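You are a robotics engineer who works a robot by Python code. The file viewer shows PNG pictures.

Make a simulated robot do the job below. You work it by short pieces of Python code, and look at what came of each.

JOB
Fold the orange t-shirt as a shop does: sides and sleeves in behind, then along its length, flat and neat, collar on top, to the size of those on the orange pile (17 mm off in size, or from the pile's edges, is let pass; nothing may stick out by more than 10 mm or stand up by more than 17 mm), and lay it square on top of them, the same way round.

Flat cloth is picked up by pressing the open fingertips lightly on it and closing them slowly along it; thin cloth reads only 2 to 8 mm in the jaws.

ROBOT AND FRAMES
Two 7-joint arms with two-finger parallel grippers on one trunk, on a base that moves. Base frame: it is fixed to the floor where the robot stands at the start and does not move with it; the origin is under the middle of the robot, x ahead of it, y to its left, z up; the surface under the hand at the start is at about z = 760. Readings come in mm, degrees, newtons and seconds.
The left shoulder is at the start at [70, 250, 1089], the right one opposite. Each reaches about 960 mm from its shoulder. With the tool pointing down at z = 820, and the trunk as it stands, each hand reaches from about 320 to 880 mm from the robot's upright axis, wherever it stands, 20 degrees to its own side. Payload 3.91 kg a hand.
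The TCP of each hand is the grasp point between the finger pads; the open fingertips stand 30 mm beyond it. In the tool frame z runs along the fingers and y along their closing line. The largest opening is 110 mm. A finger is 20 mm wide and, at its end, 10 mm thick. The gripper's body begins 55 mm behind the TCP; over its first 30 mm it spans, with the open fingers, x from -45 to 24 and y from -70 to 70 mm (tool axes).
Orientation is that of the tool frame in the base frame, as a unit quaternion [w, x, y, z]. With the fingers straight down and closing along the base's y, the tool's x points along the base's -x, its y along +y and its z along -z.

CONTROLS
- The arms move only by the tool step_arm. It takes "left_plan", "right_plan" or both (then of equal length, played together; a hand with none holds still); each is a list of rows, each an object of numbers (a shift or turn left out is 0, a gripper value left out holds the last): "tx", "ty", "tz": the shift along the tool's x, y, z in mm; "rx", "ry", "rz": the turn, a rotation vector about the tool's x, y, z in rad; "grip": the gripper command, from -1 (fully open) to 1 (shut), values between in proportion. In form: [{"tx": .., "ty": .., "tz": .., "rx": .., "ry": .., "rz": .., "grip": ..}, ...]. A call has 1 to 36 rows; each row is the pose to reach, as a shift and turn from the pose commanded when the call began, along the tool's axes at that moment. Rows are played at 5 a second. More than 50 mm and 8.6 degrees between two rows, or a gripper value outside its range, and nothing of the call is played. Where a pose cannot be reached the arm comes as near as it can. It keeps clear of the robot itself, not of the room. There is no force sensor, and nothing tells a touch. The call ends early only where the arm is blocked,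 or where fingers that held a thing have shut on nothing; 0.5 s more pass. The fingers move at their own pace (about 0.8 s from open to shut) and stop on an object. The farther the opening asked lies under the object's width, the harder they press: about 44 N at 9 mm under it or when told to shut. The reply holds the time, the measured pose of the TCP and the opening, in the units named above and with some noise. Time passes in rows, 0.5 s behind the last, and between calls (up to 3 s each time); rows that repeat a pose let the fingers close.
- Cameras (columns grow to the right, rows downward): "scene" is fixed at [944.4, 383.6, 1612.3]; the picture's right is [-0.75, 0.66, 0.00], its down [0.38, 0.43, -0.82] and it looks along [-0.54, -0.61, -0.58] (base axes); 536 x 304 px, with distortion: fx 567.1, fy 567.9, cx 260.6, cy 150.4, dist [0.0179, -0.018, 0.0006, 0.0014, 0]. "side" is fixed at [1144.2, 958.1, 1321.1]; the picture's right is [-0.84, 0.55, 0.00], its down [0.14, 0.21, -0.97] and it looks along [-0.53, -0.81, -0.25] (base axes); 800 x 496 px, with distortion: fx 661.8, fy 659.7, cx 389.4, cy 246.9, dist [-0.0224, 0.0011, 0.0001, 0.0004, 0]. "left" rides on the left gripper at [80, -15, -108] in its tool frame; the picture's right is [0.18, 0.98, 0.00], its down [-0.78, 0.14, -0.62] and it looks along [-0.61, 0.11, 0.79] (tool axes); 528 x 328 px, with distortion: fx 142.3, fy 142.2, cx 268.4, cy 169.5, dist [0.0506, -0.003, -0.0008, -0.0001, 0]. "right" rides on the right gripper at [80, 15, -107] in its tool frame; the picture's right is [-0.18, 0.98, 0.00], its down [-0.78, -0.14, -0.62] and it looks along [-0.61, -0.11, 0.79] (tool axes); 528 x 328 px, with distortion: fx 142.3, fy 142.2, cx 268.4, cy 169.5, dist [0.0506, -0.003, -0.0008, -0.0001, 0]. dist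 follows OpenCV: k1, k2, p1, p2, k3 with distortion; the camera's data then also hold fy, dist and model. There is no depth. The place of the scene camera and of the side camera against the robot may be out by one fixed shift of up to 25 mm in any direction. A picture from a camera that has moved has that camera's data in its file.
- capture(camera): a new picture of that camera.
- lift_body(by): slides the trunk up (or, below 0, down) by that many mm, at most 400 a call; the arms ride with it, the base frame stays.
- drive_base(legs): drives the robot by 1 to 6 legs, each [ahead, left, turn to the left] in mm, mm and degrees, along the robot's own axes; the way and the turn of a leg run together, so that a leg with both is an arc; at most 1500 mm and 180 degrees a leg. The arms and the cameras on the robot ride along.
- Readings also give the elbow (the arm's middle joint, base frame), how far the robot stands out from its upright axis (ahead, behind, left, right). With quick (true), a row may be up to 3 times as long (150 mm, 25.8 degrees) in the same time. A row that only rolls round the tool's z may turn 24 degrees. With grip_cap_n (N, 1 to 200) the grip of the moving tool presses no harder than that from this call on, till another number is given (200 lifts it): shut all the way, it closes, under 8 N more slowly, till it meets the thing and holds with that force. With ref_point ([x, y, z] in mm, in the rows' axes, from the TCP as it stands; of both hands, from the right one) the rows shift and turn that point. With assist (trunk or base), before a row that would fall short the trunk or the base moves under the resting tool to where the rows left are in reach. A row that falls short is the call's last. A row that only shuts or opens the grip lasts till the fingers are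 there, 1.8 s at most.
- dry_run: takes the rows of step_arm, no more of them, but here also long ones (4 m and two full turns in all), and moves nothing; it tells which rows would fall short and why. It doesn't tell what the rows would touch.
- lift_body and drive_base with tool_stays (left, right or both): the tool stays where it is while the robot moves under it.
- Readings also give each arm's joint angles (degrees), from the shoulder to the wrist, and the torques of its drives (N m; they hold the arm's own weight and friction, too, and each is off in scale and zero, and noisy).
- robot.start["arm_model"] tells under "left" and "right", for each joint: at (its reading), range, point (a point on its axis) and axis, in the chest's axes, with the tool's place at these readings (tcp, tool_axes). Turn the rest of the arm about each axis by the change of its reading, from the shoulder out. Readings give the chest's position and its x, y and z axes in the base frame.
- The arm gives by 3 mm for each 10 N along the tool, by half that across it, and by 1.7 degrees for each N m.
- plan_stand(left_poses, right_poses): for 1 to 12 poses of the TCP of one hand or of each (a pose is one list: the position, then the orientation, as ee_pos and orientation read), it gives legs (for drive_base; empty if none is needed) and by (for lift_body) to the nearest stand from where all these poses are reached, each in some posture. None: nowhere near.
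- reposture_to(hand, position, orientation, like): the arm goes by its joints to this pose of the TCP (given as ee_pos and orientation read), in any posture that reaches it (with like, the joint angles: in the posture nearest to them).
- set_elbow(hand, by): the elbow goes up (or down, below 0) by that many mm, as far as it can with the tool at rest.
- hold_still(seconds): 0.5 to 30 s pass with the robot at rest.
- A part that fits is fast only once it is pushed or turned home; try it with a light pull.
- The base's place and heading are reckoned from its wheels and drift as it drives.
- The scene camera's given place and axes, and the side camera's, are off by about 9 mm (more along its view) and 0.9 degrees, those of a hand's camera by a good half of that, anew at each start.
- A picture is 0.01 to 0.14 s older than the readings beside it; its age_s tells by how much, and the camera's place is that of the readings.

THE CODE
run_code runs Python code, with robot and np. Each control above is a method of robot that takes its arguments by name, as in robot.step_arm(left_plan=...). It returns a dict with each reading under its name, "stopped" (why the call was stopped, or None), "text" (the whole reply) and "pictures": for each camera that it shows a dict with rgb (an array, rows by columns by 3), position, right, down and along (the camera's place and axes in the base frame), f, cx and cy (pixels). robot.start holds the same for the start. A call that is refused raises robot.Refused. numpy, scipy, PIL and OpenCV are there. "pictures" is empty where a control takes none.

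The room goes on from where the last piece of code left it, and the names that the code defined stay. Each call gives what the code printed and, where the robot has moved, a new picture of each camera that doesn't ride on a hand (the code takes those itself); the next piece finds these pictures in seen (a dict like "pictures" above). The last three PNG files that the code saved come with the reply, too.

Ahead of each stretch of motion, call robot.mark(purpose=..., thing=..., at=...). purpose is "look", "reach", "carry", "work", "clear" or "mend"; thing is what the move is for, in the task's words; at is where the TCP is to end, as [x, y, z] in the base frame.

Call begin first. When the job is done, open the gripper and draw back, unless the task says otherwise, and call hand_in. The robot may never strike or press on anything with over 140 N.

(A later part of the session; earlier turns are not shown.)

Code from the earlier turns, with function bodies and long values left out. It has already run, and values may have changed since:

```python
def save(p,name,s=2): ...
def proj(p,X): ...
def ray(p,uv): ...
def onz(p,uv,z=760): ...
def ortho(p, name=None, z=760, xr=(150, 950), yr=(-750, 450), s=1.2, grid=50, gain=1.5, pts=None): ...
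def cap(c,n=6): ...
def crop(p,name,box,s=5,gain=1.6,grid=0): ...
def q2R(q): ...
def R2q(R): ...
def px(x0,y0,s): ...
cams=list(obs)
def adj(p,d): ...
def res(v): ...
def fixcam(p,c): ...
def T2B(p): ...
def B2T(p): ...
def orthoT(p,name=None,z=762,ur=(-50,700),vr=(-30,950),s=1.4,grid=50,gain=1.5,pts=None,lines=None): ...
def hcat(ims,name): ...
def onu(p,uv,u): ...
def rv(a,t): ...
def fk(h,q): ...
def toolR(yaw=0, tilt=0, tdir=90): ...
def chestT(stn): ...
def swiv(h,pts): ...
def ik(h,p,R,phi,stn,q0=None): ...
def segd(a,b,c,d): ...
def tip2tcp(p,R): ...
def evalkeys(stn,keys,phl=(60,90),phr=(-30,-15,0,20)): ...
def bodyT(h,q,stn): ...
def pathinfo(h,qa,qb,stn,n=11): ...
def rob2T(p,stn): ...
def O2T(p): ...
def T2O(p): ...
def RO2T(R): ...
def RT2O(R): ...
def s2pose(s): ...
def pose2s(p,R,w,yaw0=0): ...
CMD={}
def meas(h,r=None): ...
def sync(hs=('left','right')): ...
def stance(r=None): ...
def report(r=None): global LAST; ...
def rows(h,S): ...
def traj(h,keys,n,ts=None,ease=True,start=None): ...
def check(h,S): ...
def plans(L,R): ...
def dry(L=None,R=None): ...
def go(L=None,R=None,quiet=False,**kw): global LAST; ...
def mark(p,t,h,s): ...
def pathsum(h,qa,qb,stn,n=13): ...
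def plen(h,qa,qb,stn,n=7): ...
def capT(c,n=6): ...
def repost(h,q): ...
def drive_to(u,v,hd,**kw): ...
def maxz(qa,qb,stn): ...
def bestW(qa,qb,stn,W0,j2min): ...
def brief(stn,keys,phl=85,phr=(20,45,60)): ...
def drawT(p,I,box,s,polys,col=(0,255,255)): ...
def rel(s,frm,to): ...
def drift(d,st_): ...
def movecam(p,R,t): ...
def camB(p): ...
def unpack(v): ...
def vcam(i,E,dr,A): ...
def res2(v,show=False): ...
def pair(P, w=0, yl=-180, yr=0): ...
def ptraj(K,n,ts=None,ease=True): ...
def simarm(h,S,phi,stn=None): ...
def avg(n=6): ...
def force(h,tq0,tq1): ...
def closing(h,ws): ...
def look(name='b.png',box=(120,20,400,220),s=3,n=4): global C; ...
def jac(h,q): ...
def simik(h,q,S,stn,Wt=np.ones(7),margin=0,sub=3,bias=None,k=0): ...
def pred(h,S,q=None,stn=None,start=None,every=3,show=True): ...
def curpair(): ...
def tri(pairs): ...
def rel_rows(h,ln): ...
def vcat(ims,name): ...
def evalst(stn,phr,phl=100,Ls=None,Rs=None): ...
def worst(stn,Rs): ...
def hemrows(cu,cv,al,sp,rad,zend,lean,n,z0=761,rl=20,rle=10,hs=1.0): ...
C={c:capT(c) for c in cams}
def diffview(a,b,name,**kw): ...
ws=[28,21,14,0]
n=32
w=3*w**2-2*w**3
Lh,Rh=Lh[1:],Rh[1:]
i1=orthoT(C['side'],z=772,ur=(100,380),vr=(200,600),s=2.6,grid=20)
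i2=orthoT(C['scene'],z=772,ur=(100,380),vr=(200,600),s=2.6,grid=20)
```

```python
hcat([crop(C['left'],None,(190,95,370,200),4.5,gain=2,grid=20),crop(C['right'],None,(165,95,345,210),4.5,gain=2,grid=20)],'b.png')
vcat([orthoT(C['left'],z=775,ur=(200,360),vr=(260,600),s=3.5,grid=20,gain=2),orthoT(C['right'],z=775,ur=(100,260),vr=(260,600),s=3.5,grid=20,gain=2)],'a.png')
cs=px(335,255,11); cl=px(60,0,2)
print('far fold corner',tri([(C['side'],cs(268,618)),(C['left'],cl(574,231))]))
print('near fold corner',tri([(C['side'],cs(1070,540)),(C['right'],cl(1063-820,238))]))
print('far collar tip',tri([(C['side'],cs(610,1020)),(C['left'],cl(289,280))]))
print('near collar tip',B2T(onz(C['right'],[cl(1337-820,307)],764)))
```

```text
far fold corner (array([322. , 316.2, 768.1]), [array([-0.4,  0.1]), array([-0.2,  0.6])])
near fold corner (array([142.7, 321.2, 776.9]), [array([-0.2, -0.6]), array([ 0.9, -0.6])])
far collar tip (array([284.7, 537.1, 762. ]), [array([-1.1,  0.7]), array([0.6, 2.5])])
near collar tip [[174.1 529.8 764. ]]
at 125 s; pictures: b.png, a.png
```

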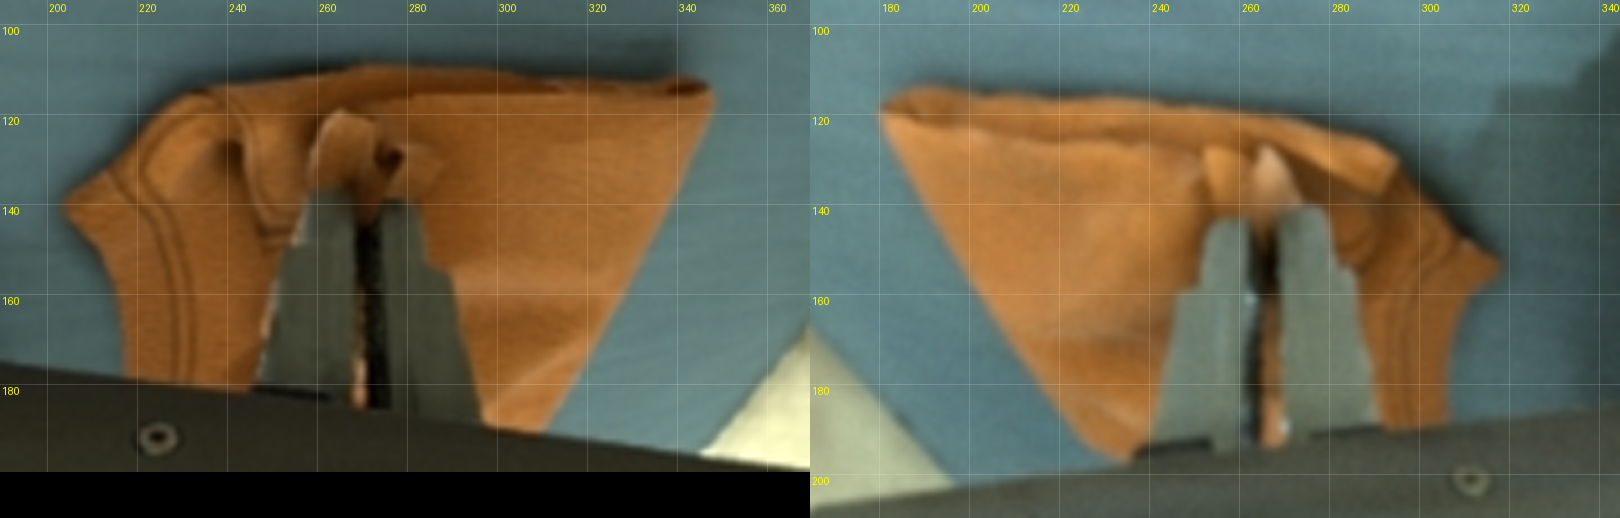

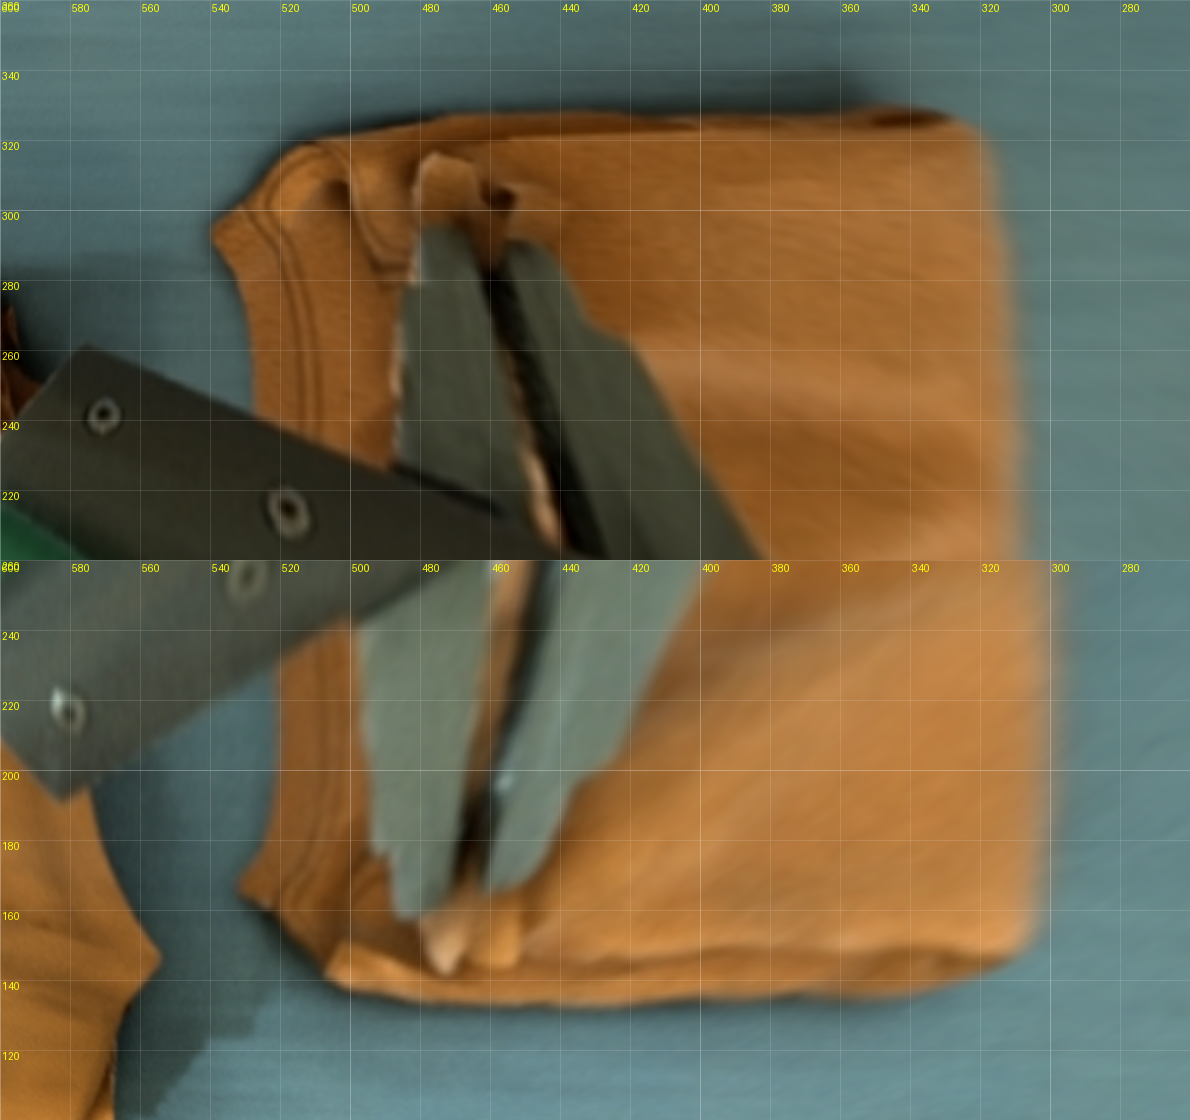

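```python
def relv(h,du):
    s=CMD[h]; u,v,z,y,a,b,_=s
    return traj(h,[[u+du,v,z,y,a,b-2,0],[u+du,v+2,z+2,y,a,b-3,18],[u+du-1,v+24,z+2,y,a,b-3,22],[u+du-2,v+46,z+12,y,a,b-1,28]],10,ts=[.2,.45,.75,1],ease=False)
L1=relv('left',3); R1=relv('right',3)
L2=traj('left',[[298,510,842,-177.7,0,-24,42],[301,420,852,-177.7,0,-6,42],[303,338,810,-177.7,0,9,42]],14,ts=[.22,.58,1],start=L1[-1])
R2=traj('right',[[159,510,840,2.3,6,-24,42],[163,416,850,2.3,10,-6,42],[167,333,810,2.3,2,9,42]],14,ts=[.22,.58,1],start=R1[-1])
L=np.r_[L1,L2];R=np.r_[R1,R2]
pred('right',R); pred('left',L,show=False); dry(L,R)
```

```text
r 0 [160. 481. 792.   2.   5. -31.] [  50.  -16. -110.   81.   32. -103.   57.] phi 68 elb [ -58.  289. 1066.] gv 423
r 3 [161. 483. 794.   2.   5. -33.] [  50.  -17. -111.   80.   32. -105.   57.] phi 68 elb [ -54.  296. 1067.] gv 426
r 6 [160. 501. 794.   2.   5. -33.] [  48.  -19. -111.   79.   32. -105.   58.] phi 67 elb [ -50.  311. 1064.] gv 444
r 9 [159. 527. 804.   2.   5. -31.] [  48.  -21. -110.   80.   33. -106.   58.] phi 65 elb [ -47.  324. 1064.] gv 469
r 12 [159. 517. 835.   2.   6. -26.] [  50.  -17. -106.   87.   35. -106.   58.] phi 64 elb [ -51.  293. 1072.] gv 456
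r 15 [161. 465. 848.   2.   8. -15.] [ 53.  -5. -99.  96.  38. -97.  53.] phi 65 elb [ -91.  219. 1076.] gv 400
r 18 [164. 394. 847.   2.  10.  -2.] [ 54.   8. -92.  99.  46. -84.  42.] phi 67 elb [-152.  154. 1083.] gv 324
r 21 [166. 349. 824.   2.   5.   6.] [ 54.  12. -88.  92.  57. -78.  30.] phi 68 elb [-174.  138. 1084.] gv 259
r 23 [167. 333. 810.   2.   2.   9.] [ 54.  11. -87.  87.  62. -78.  25.] phi 68 elb [-174.  139. 1083.] gv 232
right min elbow v 138 min hand v 232 limit margins [114.   2.  36.  44. 102.   8. 114.] end phi 68
left min elbow v 591 min hand v 237 limit margins [ 85.  49.  23.  22.  77.  52. 103.] end phi 113
[(np.float64(29.6), np.float64(4.9)), (np.float64(30.5), np.float64(5.0))] right hand would fall short: row 6, 7, 8, 9, 10, 11, 12 (row 6: the arm would meet the robot's body; short by 4.0 mm and 0.0 degrees; another posture of the arm reaches the last pose; with assist the robot looks for a place from which the rows are in reach)
at 125 s; pictures: scene, side
```

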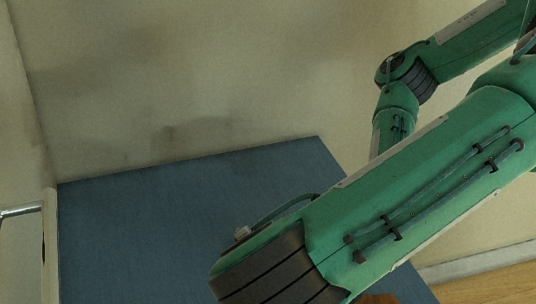

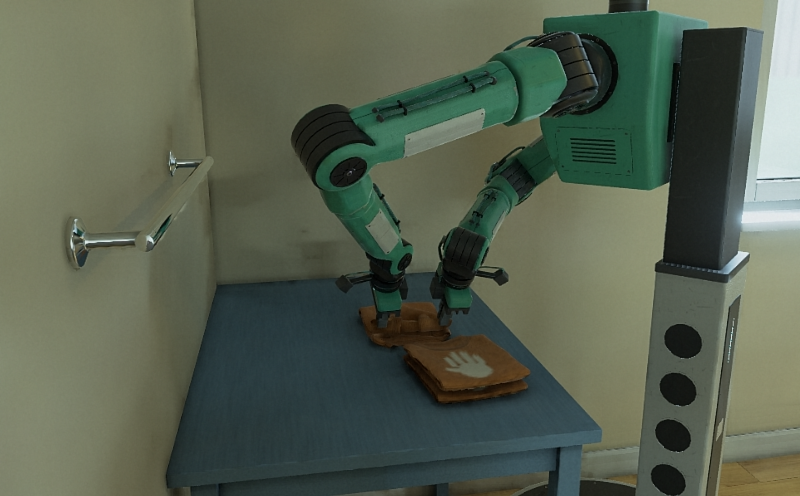

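```python
print(CMD)
print(stance())
print(np.round(np.array(L1),1)); print(np.round(np.array(R1),1))
print(np.round(np.array(L2),1)); print(np.round(np.array(R2),1))
```

```text
{'left': array([ 297.1,  479. ,  796. , -177.7,    1.2,  -30. ,    0. ]), 'right': array([157.9, 481.4, 792. ,   2.3,   5.2, -29.8,   0. ])}
(np.float64(-204.42753051482384), np.float64(636.742040970579), np.float64(-48.17709951215034), 1315.0)
[[ 299.2  479.   796.  -177.7    1.2  -31.1    0. ]
 [ 300.1  479.   796.  -177.7    1.2  -32.     0. ]
 [ 300.1  479.4  796.7 -177.7    1.2  -32.5    5.8]
 [ 300.1  480.4  797.8 -177.7    1.2  -32.9   15.4]
 [ 300.1  482.6  798.  -177.7    1.2  -33.    19. ]
 [ 299.8  489.5  798.  -177.7    1.2  -33.    20.2]
 [ 299.3  498.7  798.  -177.7    1.2  -33.    21.3]
 [ 298.9  507.1  798.6 -177.7    1.2  -32.9   22.9]
 [ 298.5  515.8  802.4 -177.7    1.2  -32.1   25.3]
 [ 298.1  525.   808.  -177.7    1.2  -31.    28. ]]
[[160.  481.4 792.    2.3   5.2 -31.    0. ]
 [160.9 481.4 792.    2.3   5.2 -31.8   0. ]
 [160.9 481.8 792.7   2.3   5.2 -32.4   5.8]
 [160.9 482.8 793.8   2.3   5.2 -32.8  15.4]
 [160.9 485.  794.    2.3   5.2 -32.8  19. ]
 [160.6 491.9 794.    2.3   5.2 -32.8  20.2]
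 [160.1 501.1 794.    2.3   5.2 -32.8  21.3]
 [159.8 509.5 794.6   2.3   5.2 -32.7  22.9]
 [159.4 518.2 798.4   2.3   5.2 -31.9  25.3]
 [158.9 527.4 804.    2.3   5.2 -30.8  28. ]]
[[ 298.1  524.3  816.1 -177.7    0.9  -29.9   31.6]
 [ 298.   521.4  826.6 -177.7    0.5  -28.3   36.2]
 [ 298.   515.9  836.8 -177.7    0.1  -26.1   40.6]
 [ 298.   507.9  842.9 -177.7    0.   -23.3   42. ]
 [ 298.5  491.8  846.5 -177.7    0.   -19.4   42. ]
 [ 299.3  467.5  849.5 -177.7    0.   -14.7   42. ]
 [ 300.3  440.6  851.4 -177.7    0.    -9.8   42. ]
 [ 301.1  417.7  852.  -177.7    0.    -5.6   42. ]
 [ 301.6  398.7  849.1 -177.7    0.    -2.    42. ]
 [ 302.   381.6  842.7 -177.7    0.     1.2   42. ]
 [ 302.4  366.8  834.2 -177.7    0.     3.9   42. ]
 [ 302.7  354.4  825.  -177.7    0.     6.2   42. ]
 [ 302.9  344.8  816.6 -177.7    0.     7.8   42. ]
 [ 303.   338.   810.  -177.7    0.     9.    42. ]]
[[158.9 526.3 812.6   2.3   5.3 -29.8  31.6]
 [159.  522.9 823.7   2.3   5.4 -28.3  36.2]
 [159.  516.6 834.6   2.3   5.7 -26.1  40.6]
 [159.  507.7 840.9   2.3   6.1 -23.3  42. ]
 [159.6 490.4 844.6   2.3   7.  -19.4  42. ]
 [160.7 465.  847.5   2.3   8.4 -14.7  42. ]
 [162.  437.2 849.4   2.3   9.6  -9.8  42. ]
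 [163.1 413.6 850.    2.3  10.   -5.6  42. ]
 [164.  394.2 847.3   2.3   9.5  -2.   42. ]
 [164.8 376.8 841.2   2.3   8.4   1.2  42. ]
 [165.5 361.7 833.1   2.3   6.8   3.9  42. ]
 [166.2 349.3 824.4   2.3   5.    6.2  42. ]
 [166.6 339.7 816.3   2.3   3.4   7.8  42. ]
 [167.  333.  810.    2.3   2.    9.   42. ]]
at 125 s; pictures: none, as the robot has not moved
```

```python
report()
look('b.png')
crop(C['side'],'a.png',(240,200,560,420),4)
```

```text
t 124.7 stopped None stance [-204.4  636.7  -48.2 1315. ]
left tip [ 296.4  478.9  796.7 -177.9    1.2  -29.8    4.1] cmd [ 297.1  479.   796.  -177.7    1.2  -30.     0. ] 
   q [  64.2   62.9 -117.1  115.3   21.7  -30.2  -38. ] elb [ 406.3  853.3 1221. ] phi 114 tq [10.8  7.6  4.7  5.7 -0.5 -0.  -0. ]
right tip [157.5 481.3 793.4   2.3   5.1 -29.7   5.8] cmd [157.9 481.4 792.    2.3   5.2 -29.8   0. ] 
   q [  49.8  -15.  -109.7   82.5   32.4 -102.6   56.9] elb [ -61.8  287.9 1064. ] phi 68 tq [ 17.3 -11.5   5.    6.8   0.1  -0.4   0. ]
at 125 s; pictures: b.png, a.png
```

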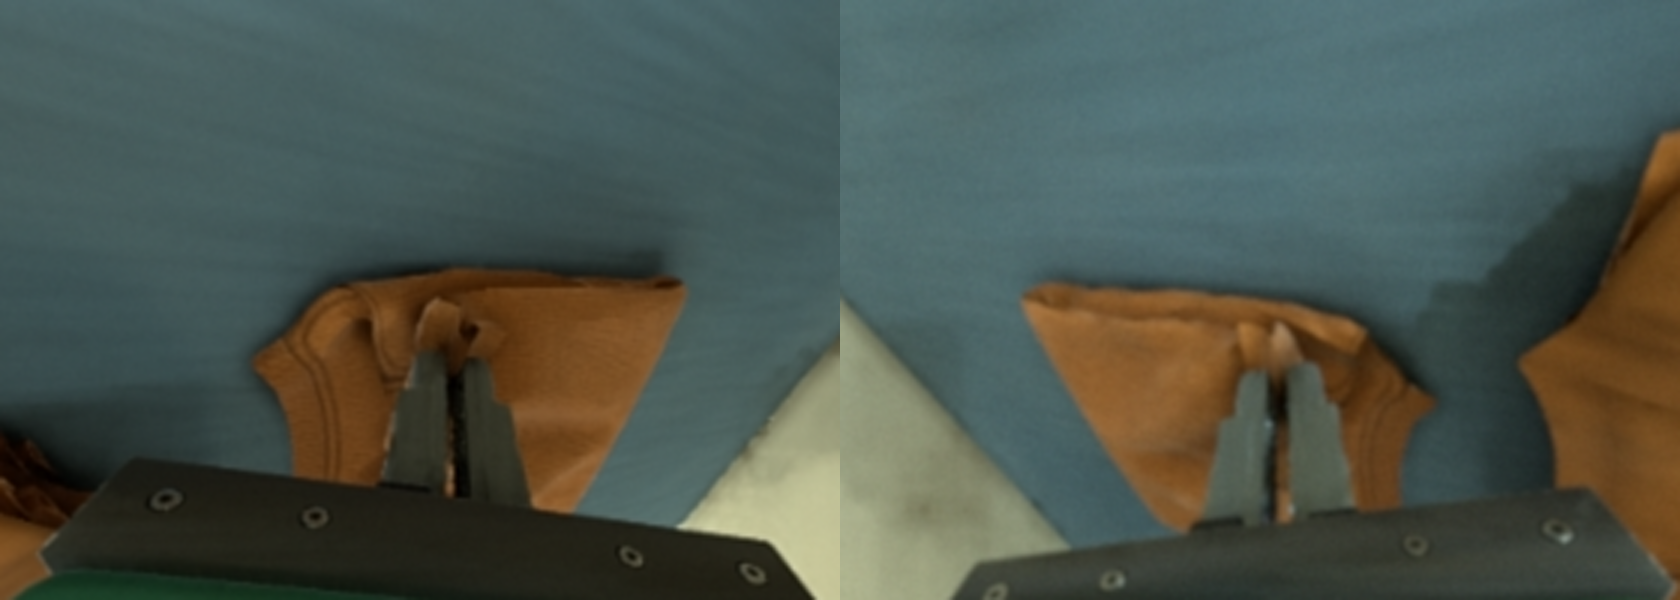

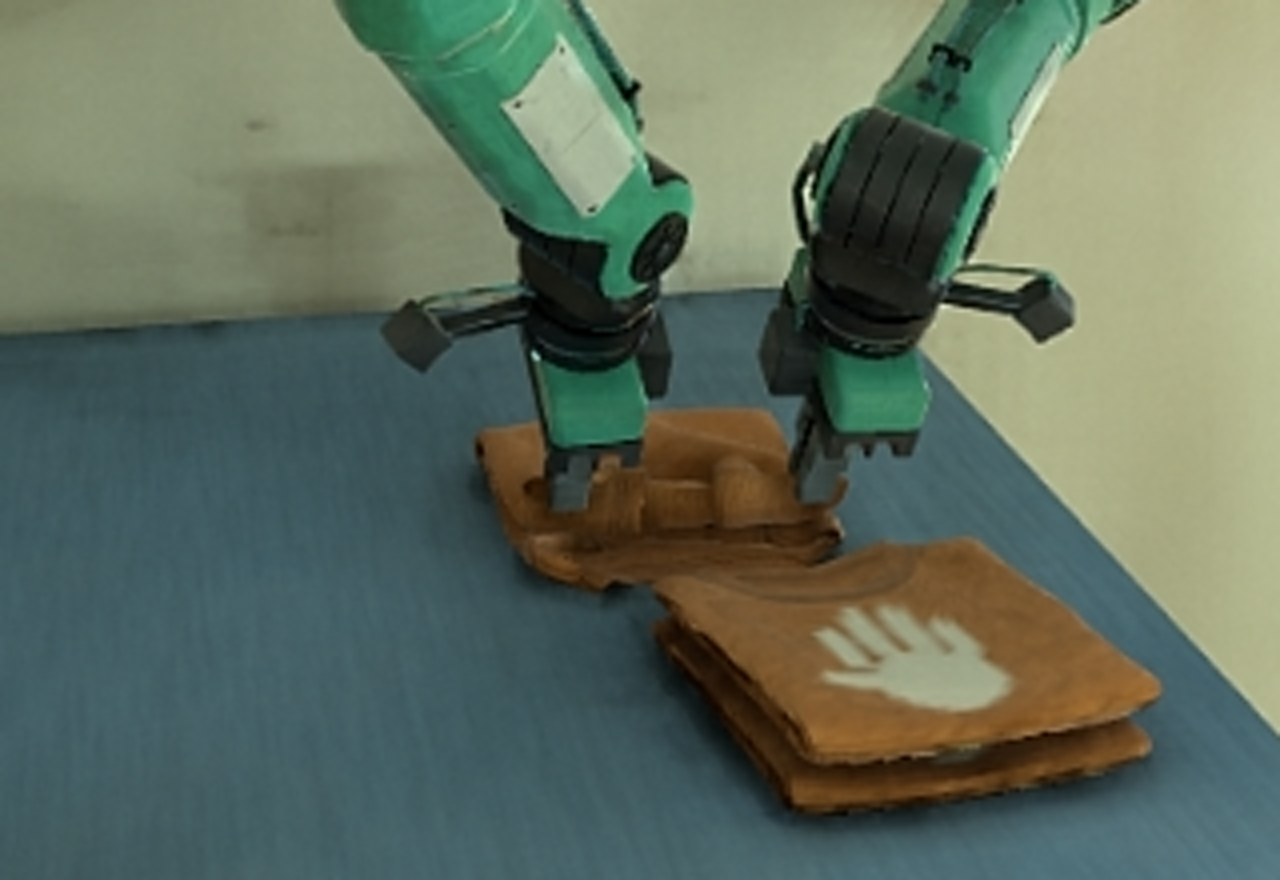

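```python
def relv2(h,du,da=0):
    s=CMD[h]; u,v,z,y,a,b,_=s
    return traj(h,[[u+du,v,z,y,a,b,0],[u+du,v+2,z+2,y,a+da*.2,b+1,18],[u+du-1,v+24,z+1,y,a+da*.6,b+6,22],[u+du-2,v+46,z+9,y,a+da,b+12,28]],10,ts=[.2,.45,.75,1],ease=False)
L1=relv2('left',3); R1=relv2('right',3,2)
L2=traj('left',[[298,512,840,-177.7,0,-14,42],[301,420,848,-177.7,0,-2,42],[303,338,812,-177.7,0,9,42]],14,ts=[.25,.58,1],start=L1[-1])
R2=traj('right',[[159,512,838,2.3,7,-14,42],[163,416,846,2.3,8,-2,42],[167,333,812,2.3,2,9,42]],14,ts=[.25,.58,1],start=R1[-1])
dry(np.r_[L1,L2],np.r_[R1,R2])
pred('right',np.r_[R1,R2]); pred('left',np.r_[L1,L2])
```

```text
[(np.float64(33.0), np.float64(3.7)), (np.float64(34.1), np.float64(3.8))] every row is in reach
r 0 [160. 481. 792.   2.   5. -30.] [  50.  -15. -109.   82.   33. -103.   57.] phi 68 elb [ -59.  286. 1066.] gv 423
r 3 [161. 483. 794.   2.   5. -29.] [  50.  -15. -109.   82.   33. -102.   57.] phi 68 elb [ -60.  285. 1066.] gv 424
r 6 [160. 501. 793.   2.   6. -25.] [  49.  -15. -108.   84.   33. -100.   57.] phi 66 elb [ -64.  285. 1061.] gv 440
r 9 [159. 527. 801.   2.   7. -18.] [  48.  -14. -105.   87.   35.  -97.   57.] phi 63 elb [ -70.  283. 1056.] gv 463
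r 12 [159. 520. 830.   2.   7. -16.] [  50.  -12. -102.   91.   37.  -99.   56.] phi 62 elb [ -70.  267. 1065.] gv 455
r 15 [160. 472. 844.   2.   7.  -9.] [ 52.  -3. -97.  97.  41. -93.  51.] phi 63 elb [-101.  213. 1072.] gv 405
r 18 [164. 393. 844.   2.   8.   1.] [ 54.   8. -90.  97.  50. -83.  40.] phi 66 elb [-154.  154. 1082.] gv 318
r 21 [166. 348. 824.   2.   4.   7.] [ 54.  11. -87.  91.  58. -79.  29.] phi 67 elb [-173.  139. 1084.] gv 255
r 23 [167. 333. 812.   2.   2.   9.] [ 54.  12. -87.  87.  62. -78.  25.] phi 68 elb [-175.  139. 1083.] gv 232
right min elbow v 139 min hand v 232 limit margins [114.   8.  38.  46. 102.  12. 115.] end phi 68
l 0 [ 299.  479.  796. -178.    1.  -30.] [  65.   63. -118.  115.   23.  -29.  -39.] phi 114 elb [ 406.  853. 1223.] gv 421
l 3 [ 300.  480.  798. -178.    1.  -29.] [  66.   63. -118.  115.   24.  -30.  -40.] phi 114 elb [ 407.  852. 1226.] gv 422
l 6 [ 299.  499.  797. -178.    1.  -25.] [  69.   63. -121.  116.   29.  -33.  -43.] phi 116 elb [ 409.  852. 1236.] gv 438
l 9 [ 298.  525.  805. -178.    1.  -18.] [  74.   64. -126.  119.   38.  -38.  -49.] phi 117 elb [ 412.  853. 1252.] gv 461
l 12 [ 298.  519.  832. -178.    0.  -16.] [  79.   64. -126.  121.   47.  -42.  -53.] phi 115 elb [ 415.  850. 1269.] gv 455
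l 15 [ 299.  474.  846. -178.    0.   -9.] [  84.   55. -125.  117.   60.  -49.  -56.] phi 113 elb [ 427.  781. 1278.] gv 408
l 18 [ 302.  398.  846. -178.    0.    1.] [  85.   39. -123.  103.   77.  -57.  -61.] phi 112 elb [ 421.  674. 1278.] gv 322
l 21 [ 303.  353.  825. -178.    0.    7.] [  82.   30. -121.   90.   85.  -62.  -66.] phi 113 elb [ 401.  612. 1260.] gv 260
l 23 [ 303.  338.  812. -178.    0.    9.] [  81.   26. -121.   85.   87.  -63.  -69.] phi 113 elb [ 390.  591. 1248.] gv 237
left min elbow v 591 min hand v 237 limit margins [ 85.  49.  20.  23.  77.  52. 103.] end phi 113
at 125 s; pictures: scene, side
```

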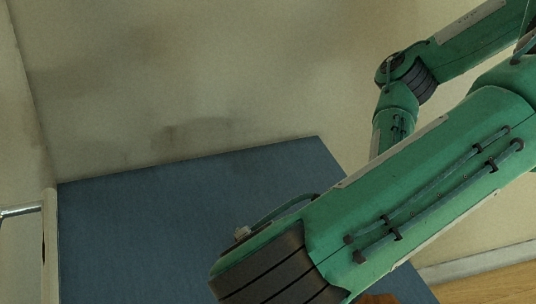

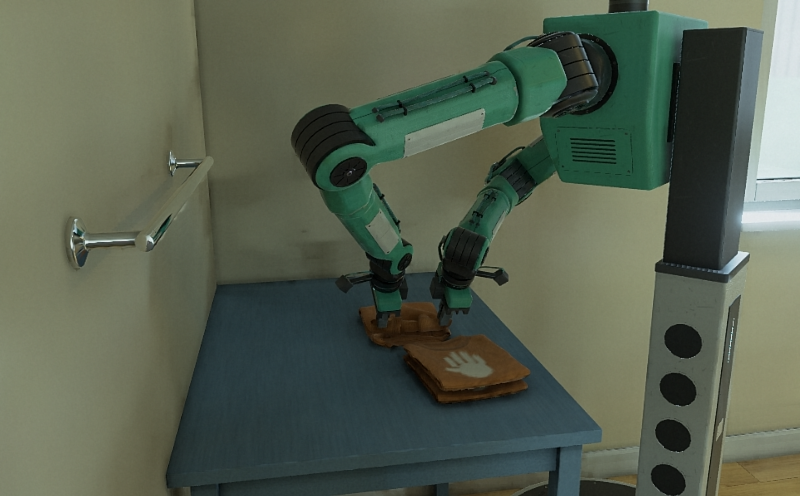

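```python
mark('clear','orange t-shirt hem','right',R2[4])
go(np.r_[L1,L2[:5]],np.r_[R1,R2[:5]])
look('b.png',box=(100,20,420,240))
crop(C['side'],'a.png',(300,230,500,380),6)
```

```text
t 128.4 stopped None stance [-204.5  636.8  -48.2 1315.9]
left tip [ 297.7  499.7  843.8 -177.6   -0.2  -11.9   42.6] cmd [ 298.3  500.1  842.8 -177.7    0.   -12.    42. ] 
   q [  81.3   60.3 -125.2  119.9   53.4  -46.3  -54.5] elb [ 422.3  822.  1272.9] phi 113 tq [11.1  2.1  4.6  4.6 -0.3 -0.1  0. ]
right tip [159.2 499.  841.5   2.3   7.  -12.   42.9] cmd [159.4 499.1 840.8   2.3   7.1 -12.   42. ] 
   q [ 51.2  -8.  -99.5  94.4  38.9 -96.4  54.1] elb [ -85.7  243.4 1067.1] phi 63 tq [18.7 -9.2  5.5  7.7  0.2  0.  -0. ]
at 128 s; pictures: scene, side, b.png, a.png
```

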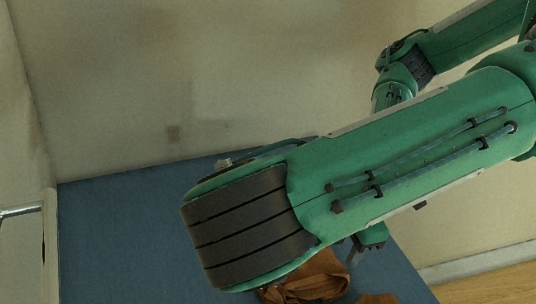

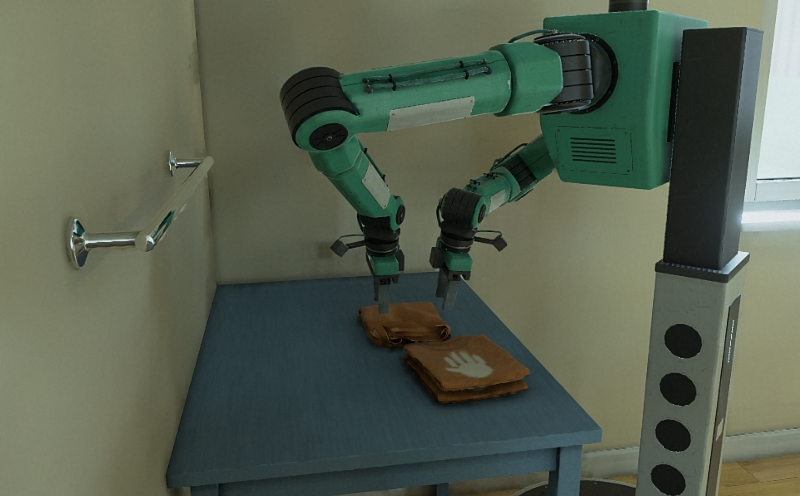

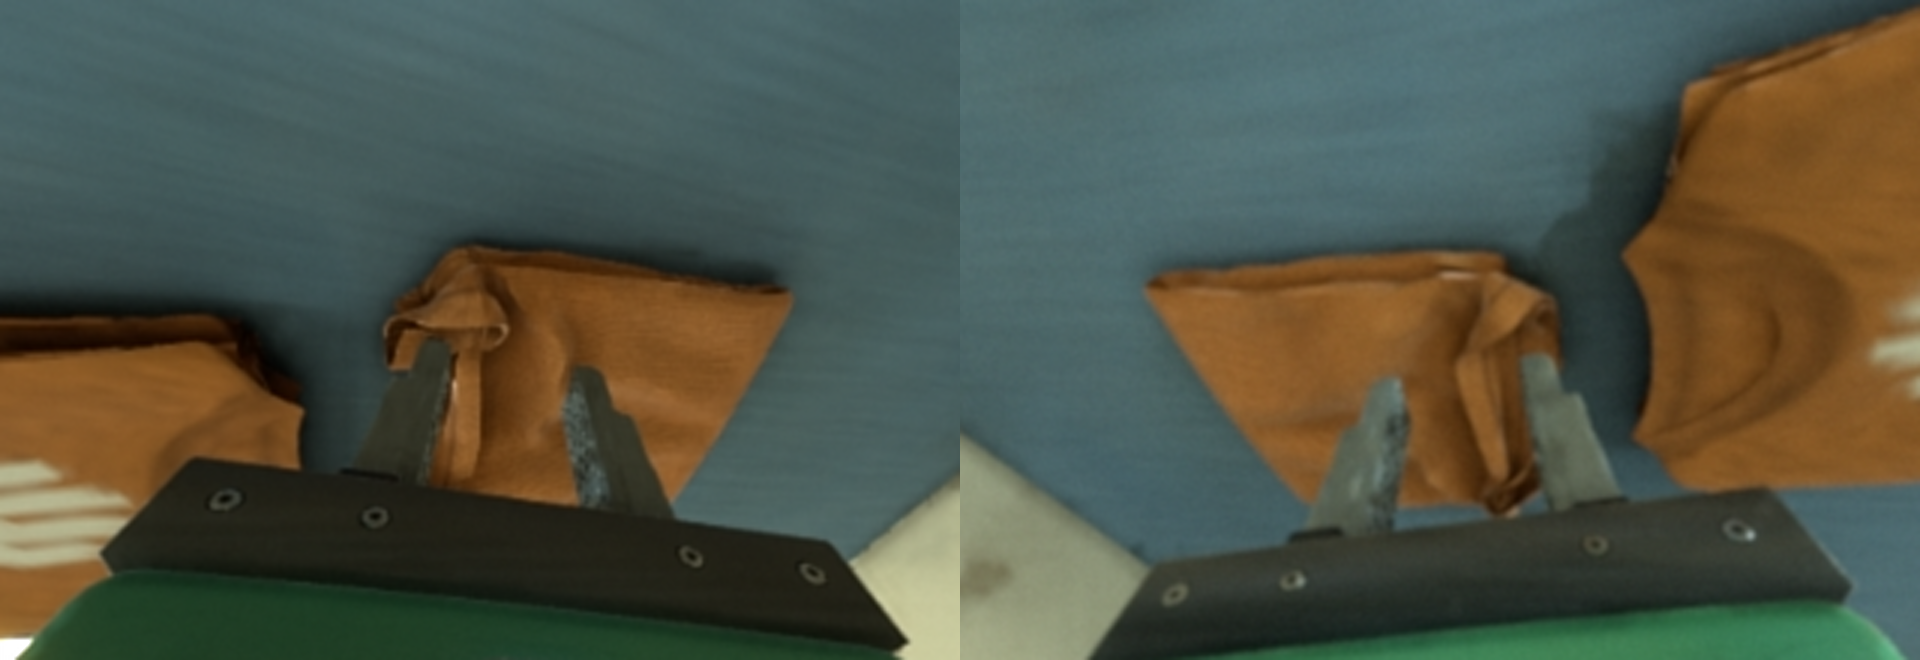

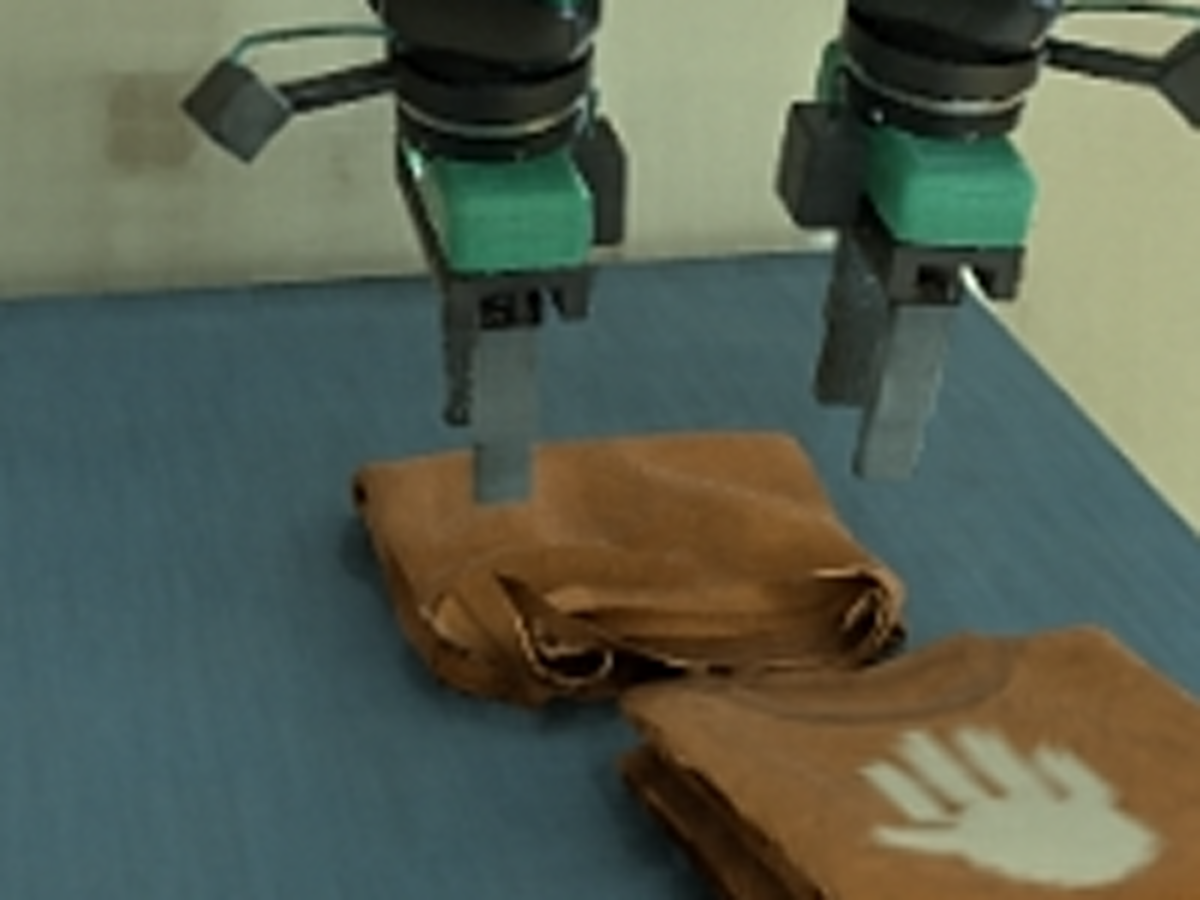

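```python
C={c:capT(c,10) for c in cams}
hcat([crop(C['left'],None,(215,85,320,190),9,gain=2.0),crop(C['right'],None,(230,85,335,190),9,gain=2.0)],'b.png')
crop(C['scene'],'c.png',(240,225,400,304),9,gain=2.0)
crop(C['side'],'a.png',(350,290,470,360),13,gain=2.2)
```

```text
at 128 s; pictures: b.png, c.png, a.png
```

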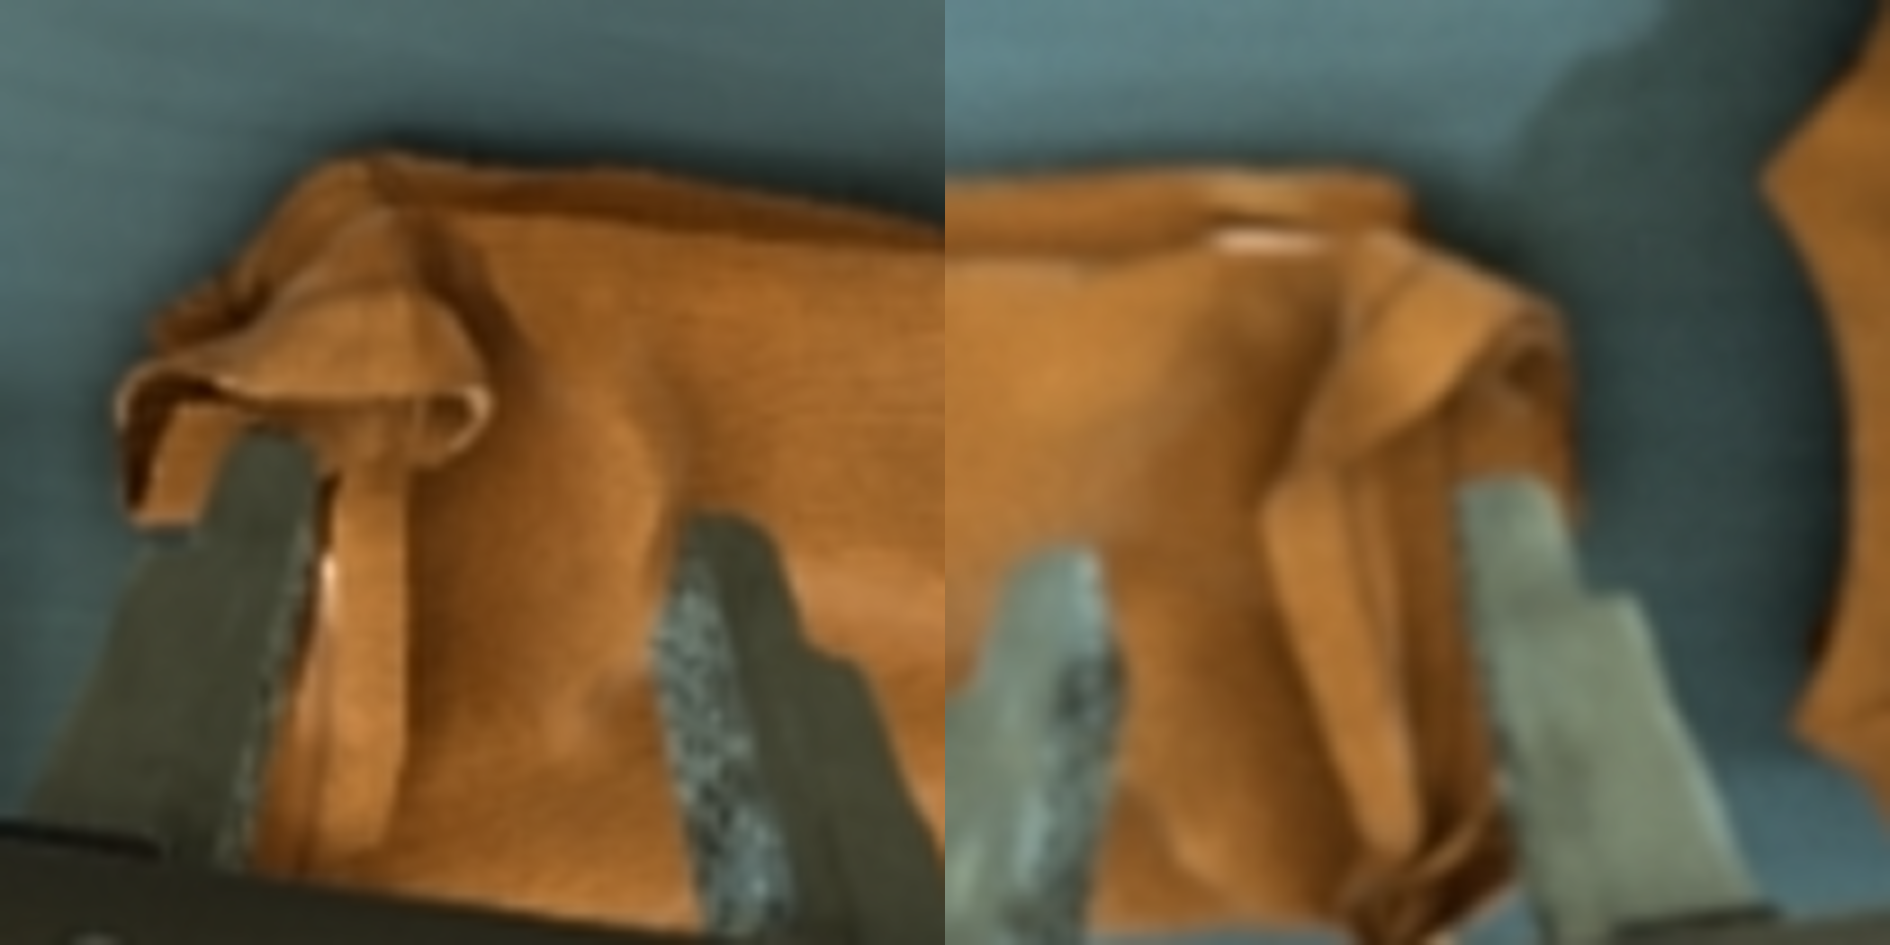

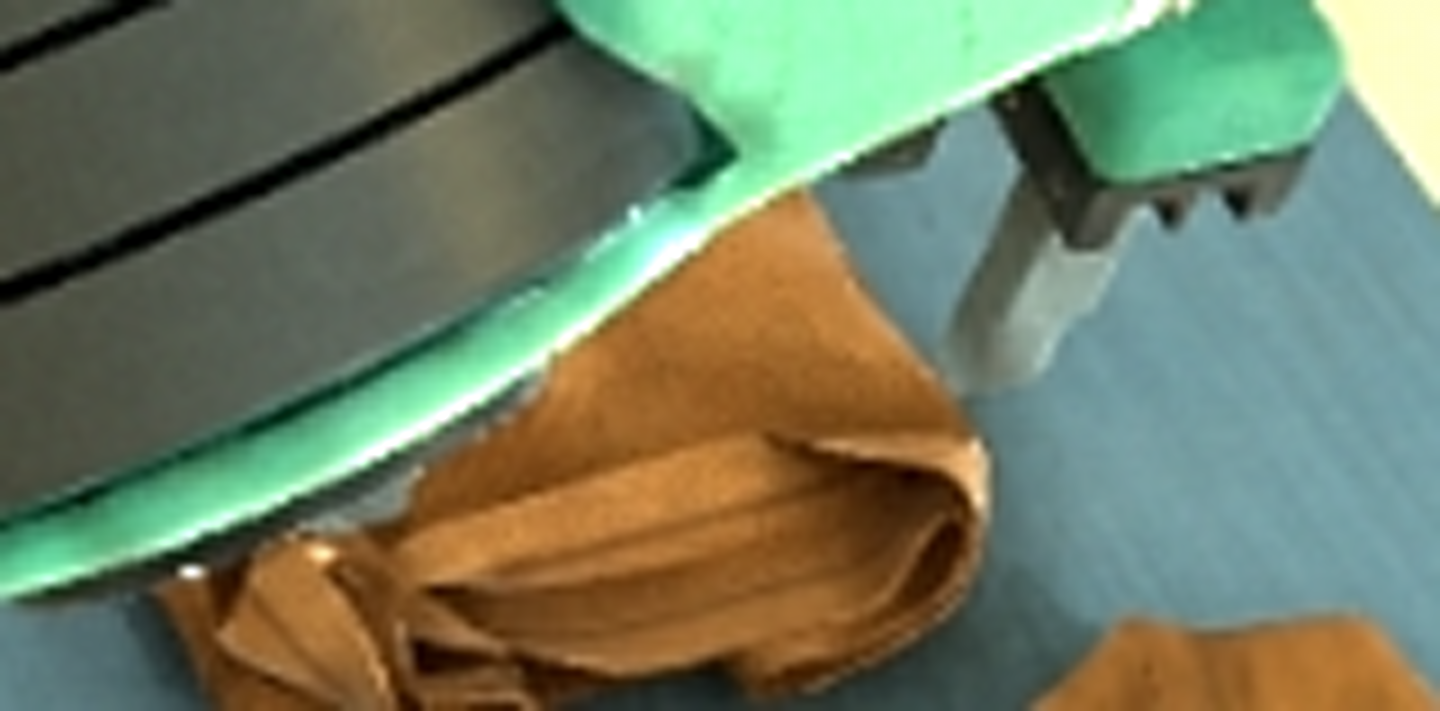

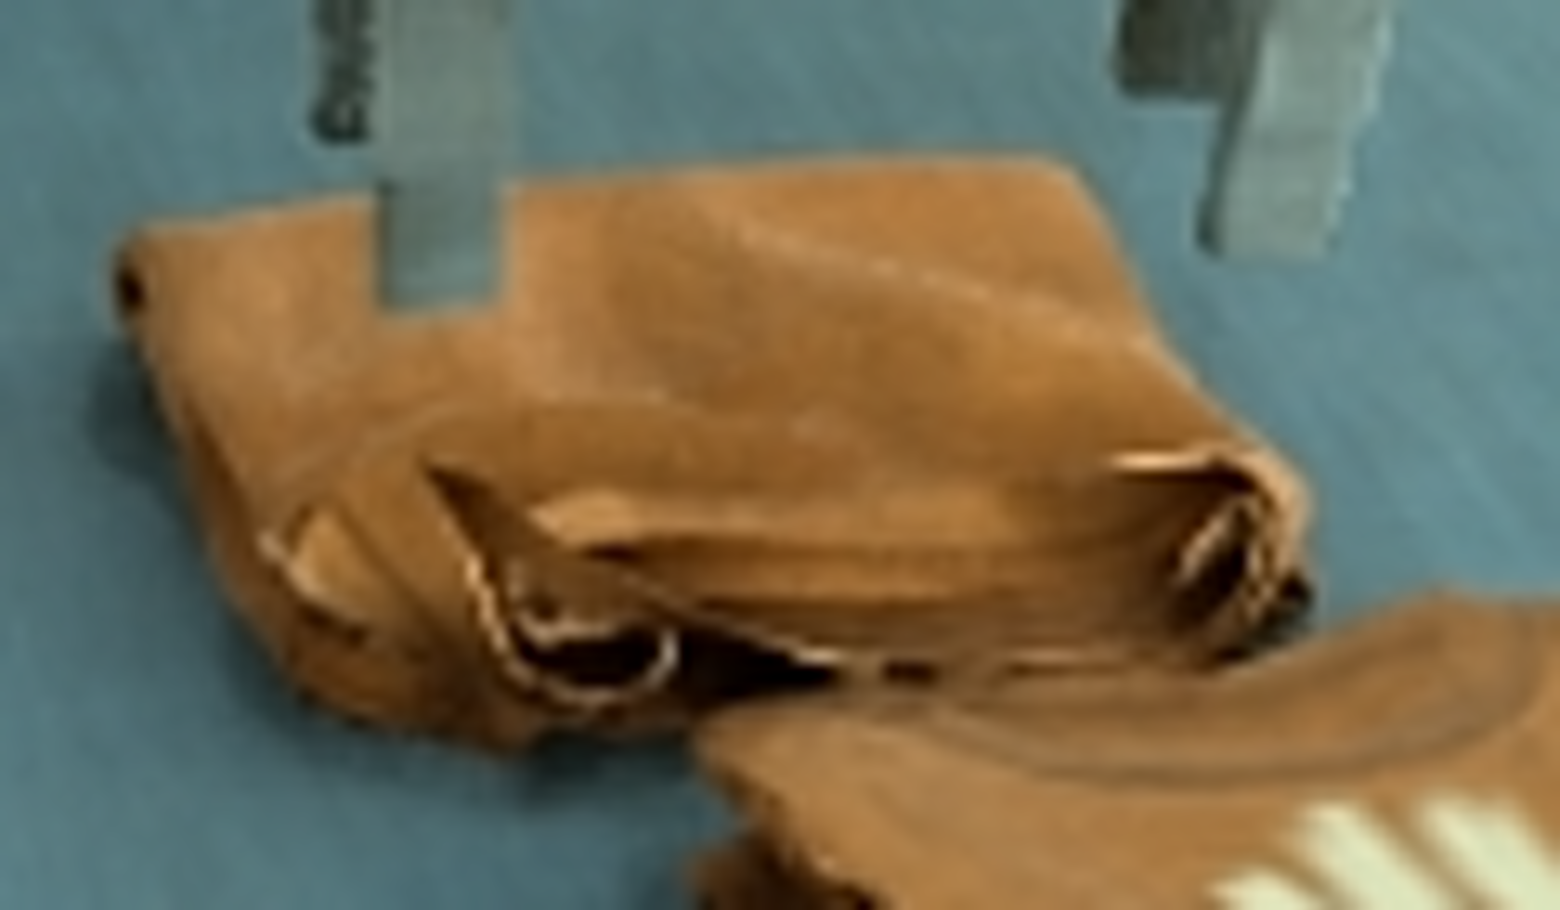

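```python
sd=px(350,290,13); sc=px(240,225,9); lf=px(215,85,9); rt=px(230,85,9)
try:
    print('near tip',tri([(C['side'],sd(1115,462)),(C['scene'],sc(765,435))]))
    print('near tip',tri([(C['side'],sd(1115,462)),(C['scene'],sc(765,435)),(C['right'],rt(1295-945,475))]))
    print('near top',tri([(C['side'],sd(1250,455)),(C['scene'],sc(975,440)),(C['right'],rt(1440-945,400))]))
    print('far tip',tri([(C['side'],sd(425,460)),(C['left'],lf(490,405))]))
    print('far tip',tri([(C['side'],sd(425,460)),(C['scene'],sc(315,545)),(C['left'],lf(490,405))]))
    print('far loop',tri([(C['side'],sd(600,700)),(C['left'],lf(120,410))]))
    print('far fold end',tri([(C['side'],sd(670,640)),(C['left'],lf(135,520))]))
    print('strip far end',tri([(C['side'],sd(570,510)),(C['left'],lf(375,470)),(C['scene'],sc(410,560))]))
except Exception as e: print(e)
hcat([orthoT(C[c],None,z=790,ur=(110,360),vr=(290,570),s=3,grid=20,gain=1.8) for c in('left','right')],'a.png')
```

```text
near tip (array([179.2, 488.1, 784.1]), [array([-2.7,  0.9]), array([ 3. , -1.2])])
near tip (array([179.6, 487.7, 784.6]), [array([-3. ,  0.7]), array([ 2.7, -1.4]), array([ 0.6, -0.8])])
near top (array([155.5, 516.1, 799.7]), [array([ 0.6, -1.4]), array([-2.5,  0.3]), array([ 1.7, -2.9])])
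far tip (array([292.3, 487.9, 794.7]), [array([-0.8,  0.4]), array([-0.1,  1.3])])
far tip (array([291.6, 490.3, 793.4]), [array([-0.3,  1.3]), array([-1.3, -2.1]), array([-2.1,  1.2])])
far loop (array([273.1, 541.7, 772.1]), [array([-1. ,  0.5]), array([-0. ,  1.7])])
far fold end (array([259.7, 538.8, 780.8]), [array([-0.4,  0.3]), array([0. , 0.7])])
strip far end (array([272.5, 501.7, 788.1]), [array([-1.8,  1. ]), array([-0.1,  3.6]), array([-0.3,  0.2])])
at 128 s; pictures: a.png
```

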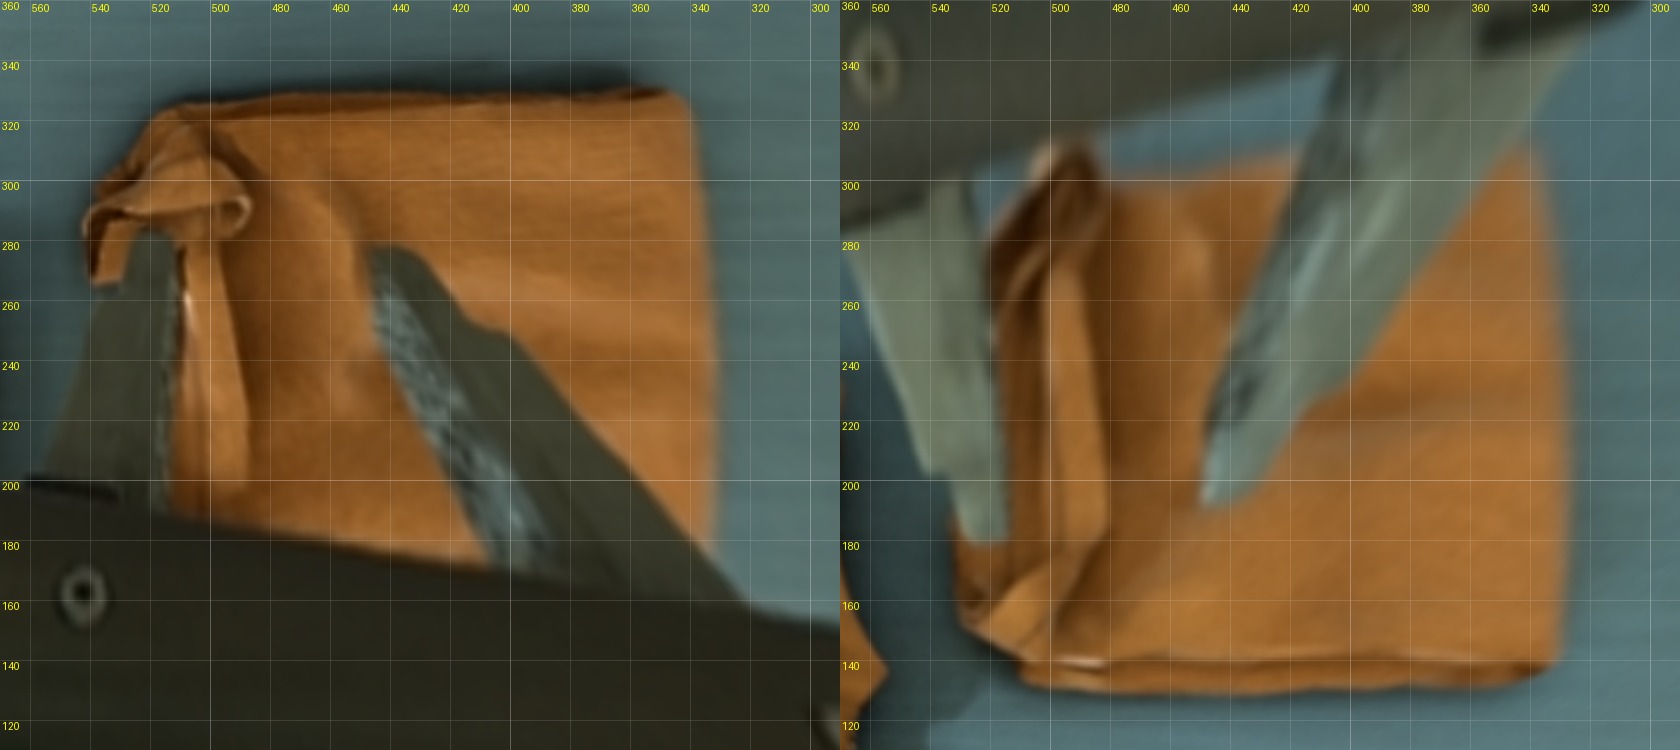

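```python
hcat([crop(C['left'],None,(300,90,380,160),11,gain=2.0),crop(C['right'],None,(150,85,230,155),11,gain=2.0)],'b.png')
for c in ('left','right','side','scene'): print(c,B2T(C[c]['position']))
hcat([orthoT(C[c],None,z=773,ur=(110,360),vr=(290,570),s=3,grid=20,gain=1.8) for c in('left','right')],'a.png')
orthoT(C['side'],'c.png',z=778,ur=(110,360),vr=(270,570),s=3,grid=20,gain=1.8)
```

```text
left [370.2 544.9 976. ]
right [ 64.5 536.8 963.5]
side [ 490.2 1813.1 1321.2]
scene [ 528.6 1179.3 1619.9]
at 128 s; pictures: b.png, a.png, c.png
```

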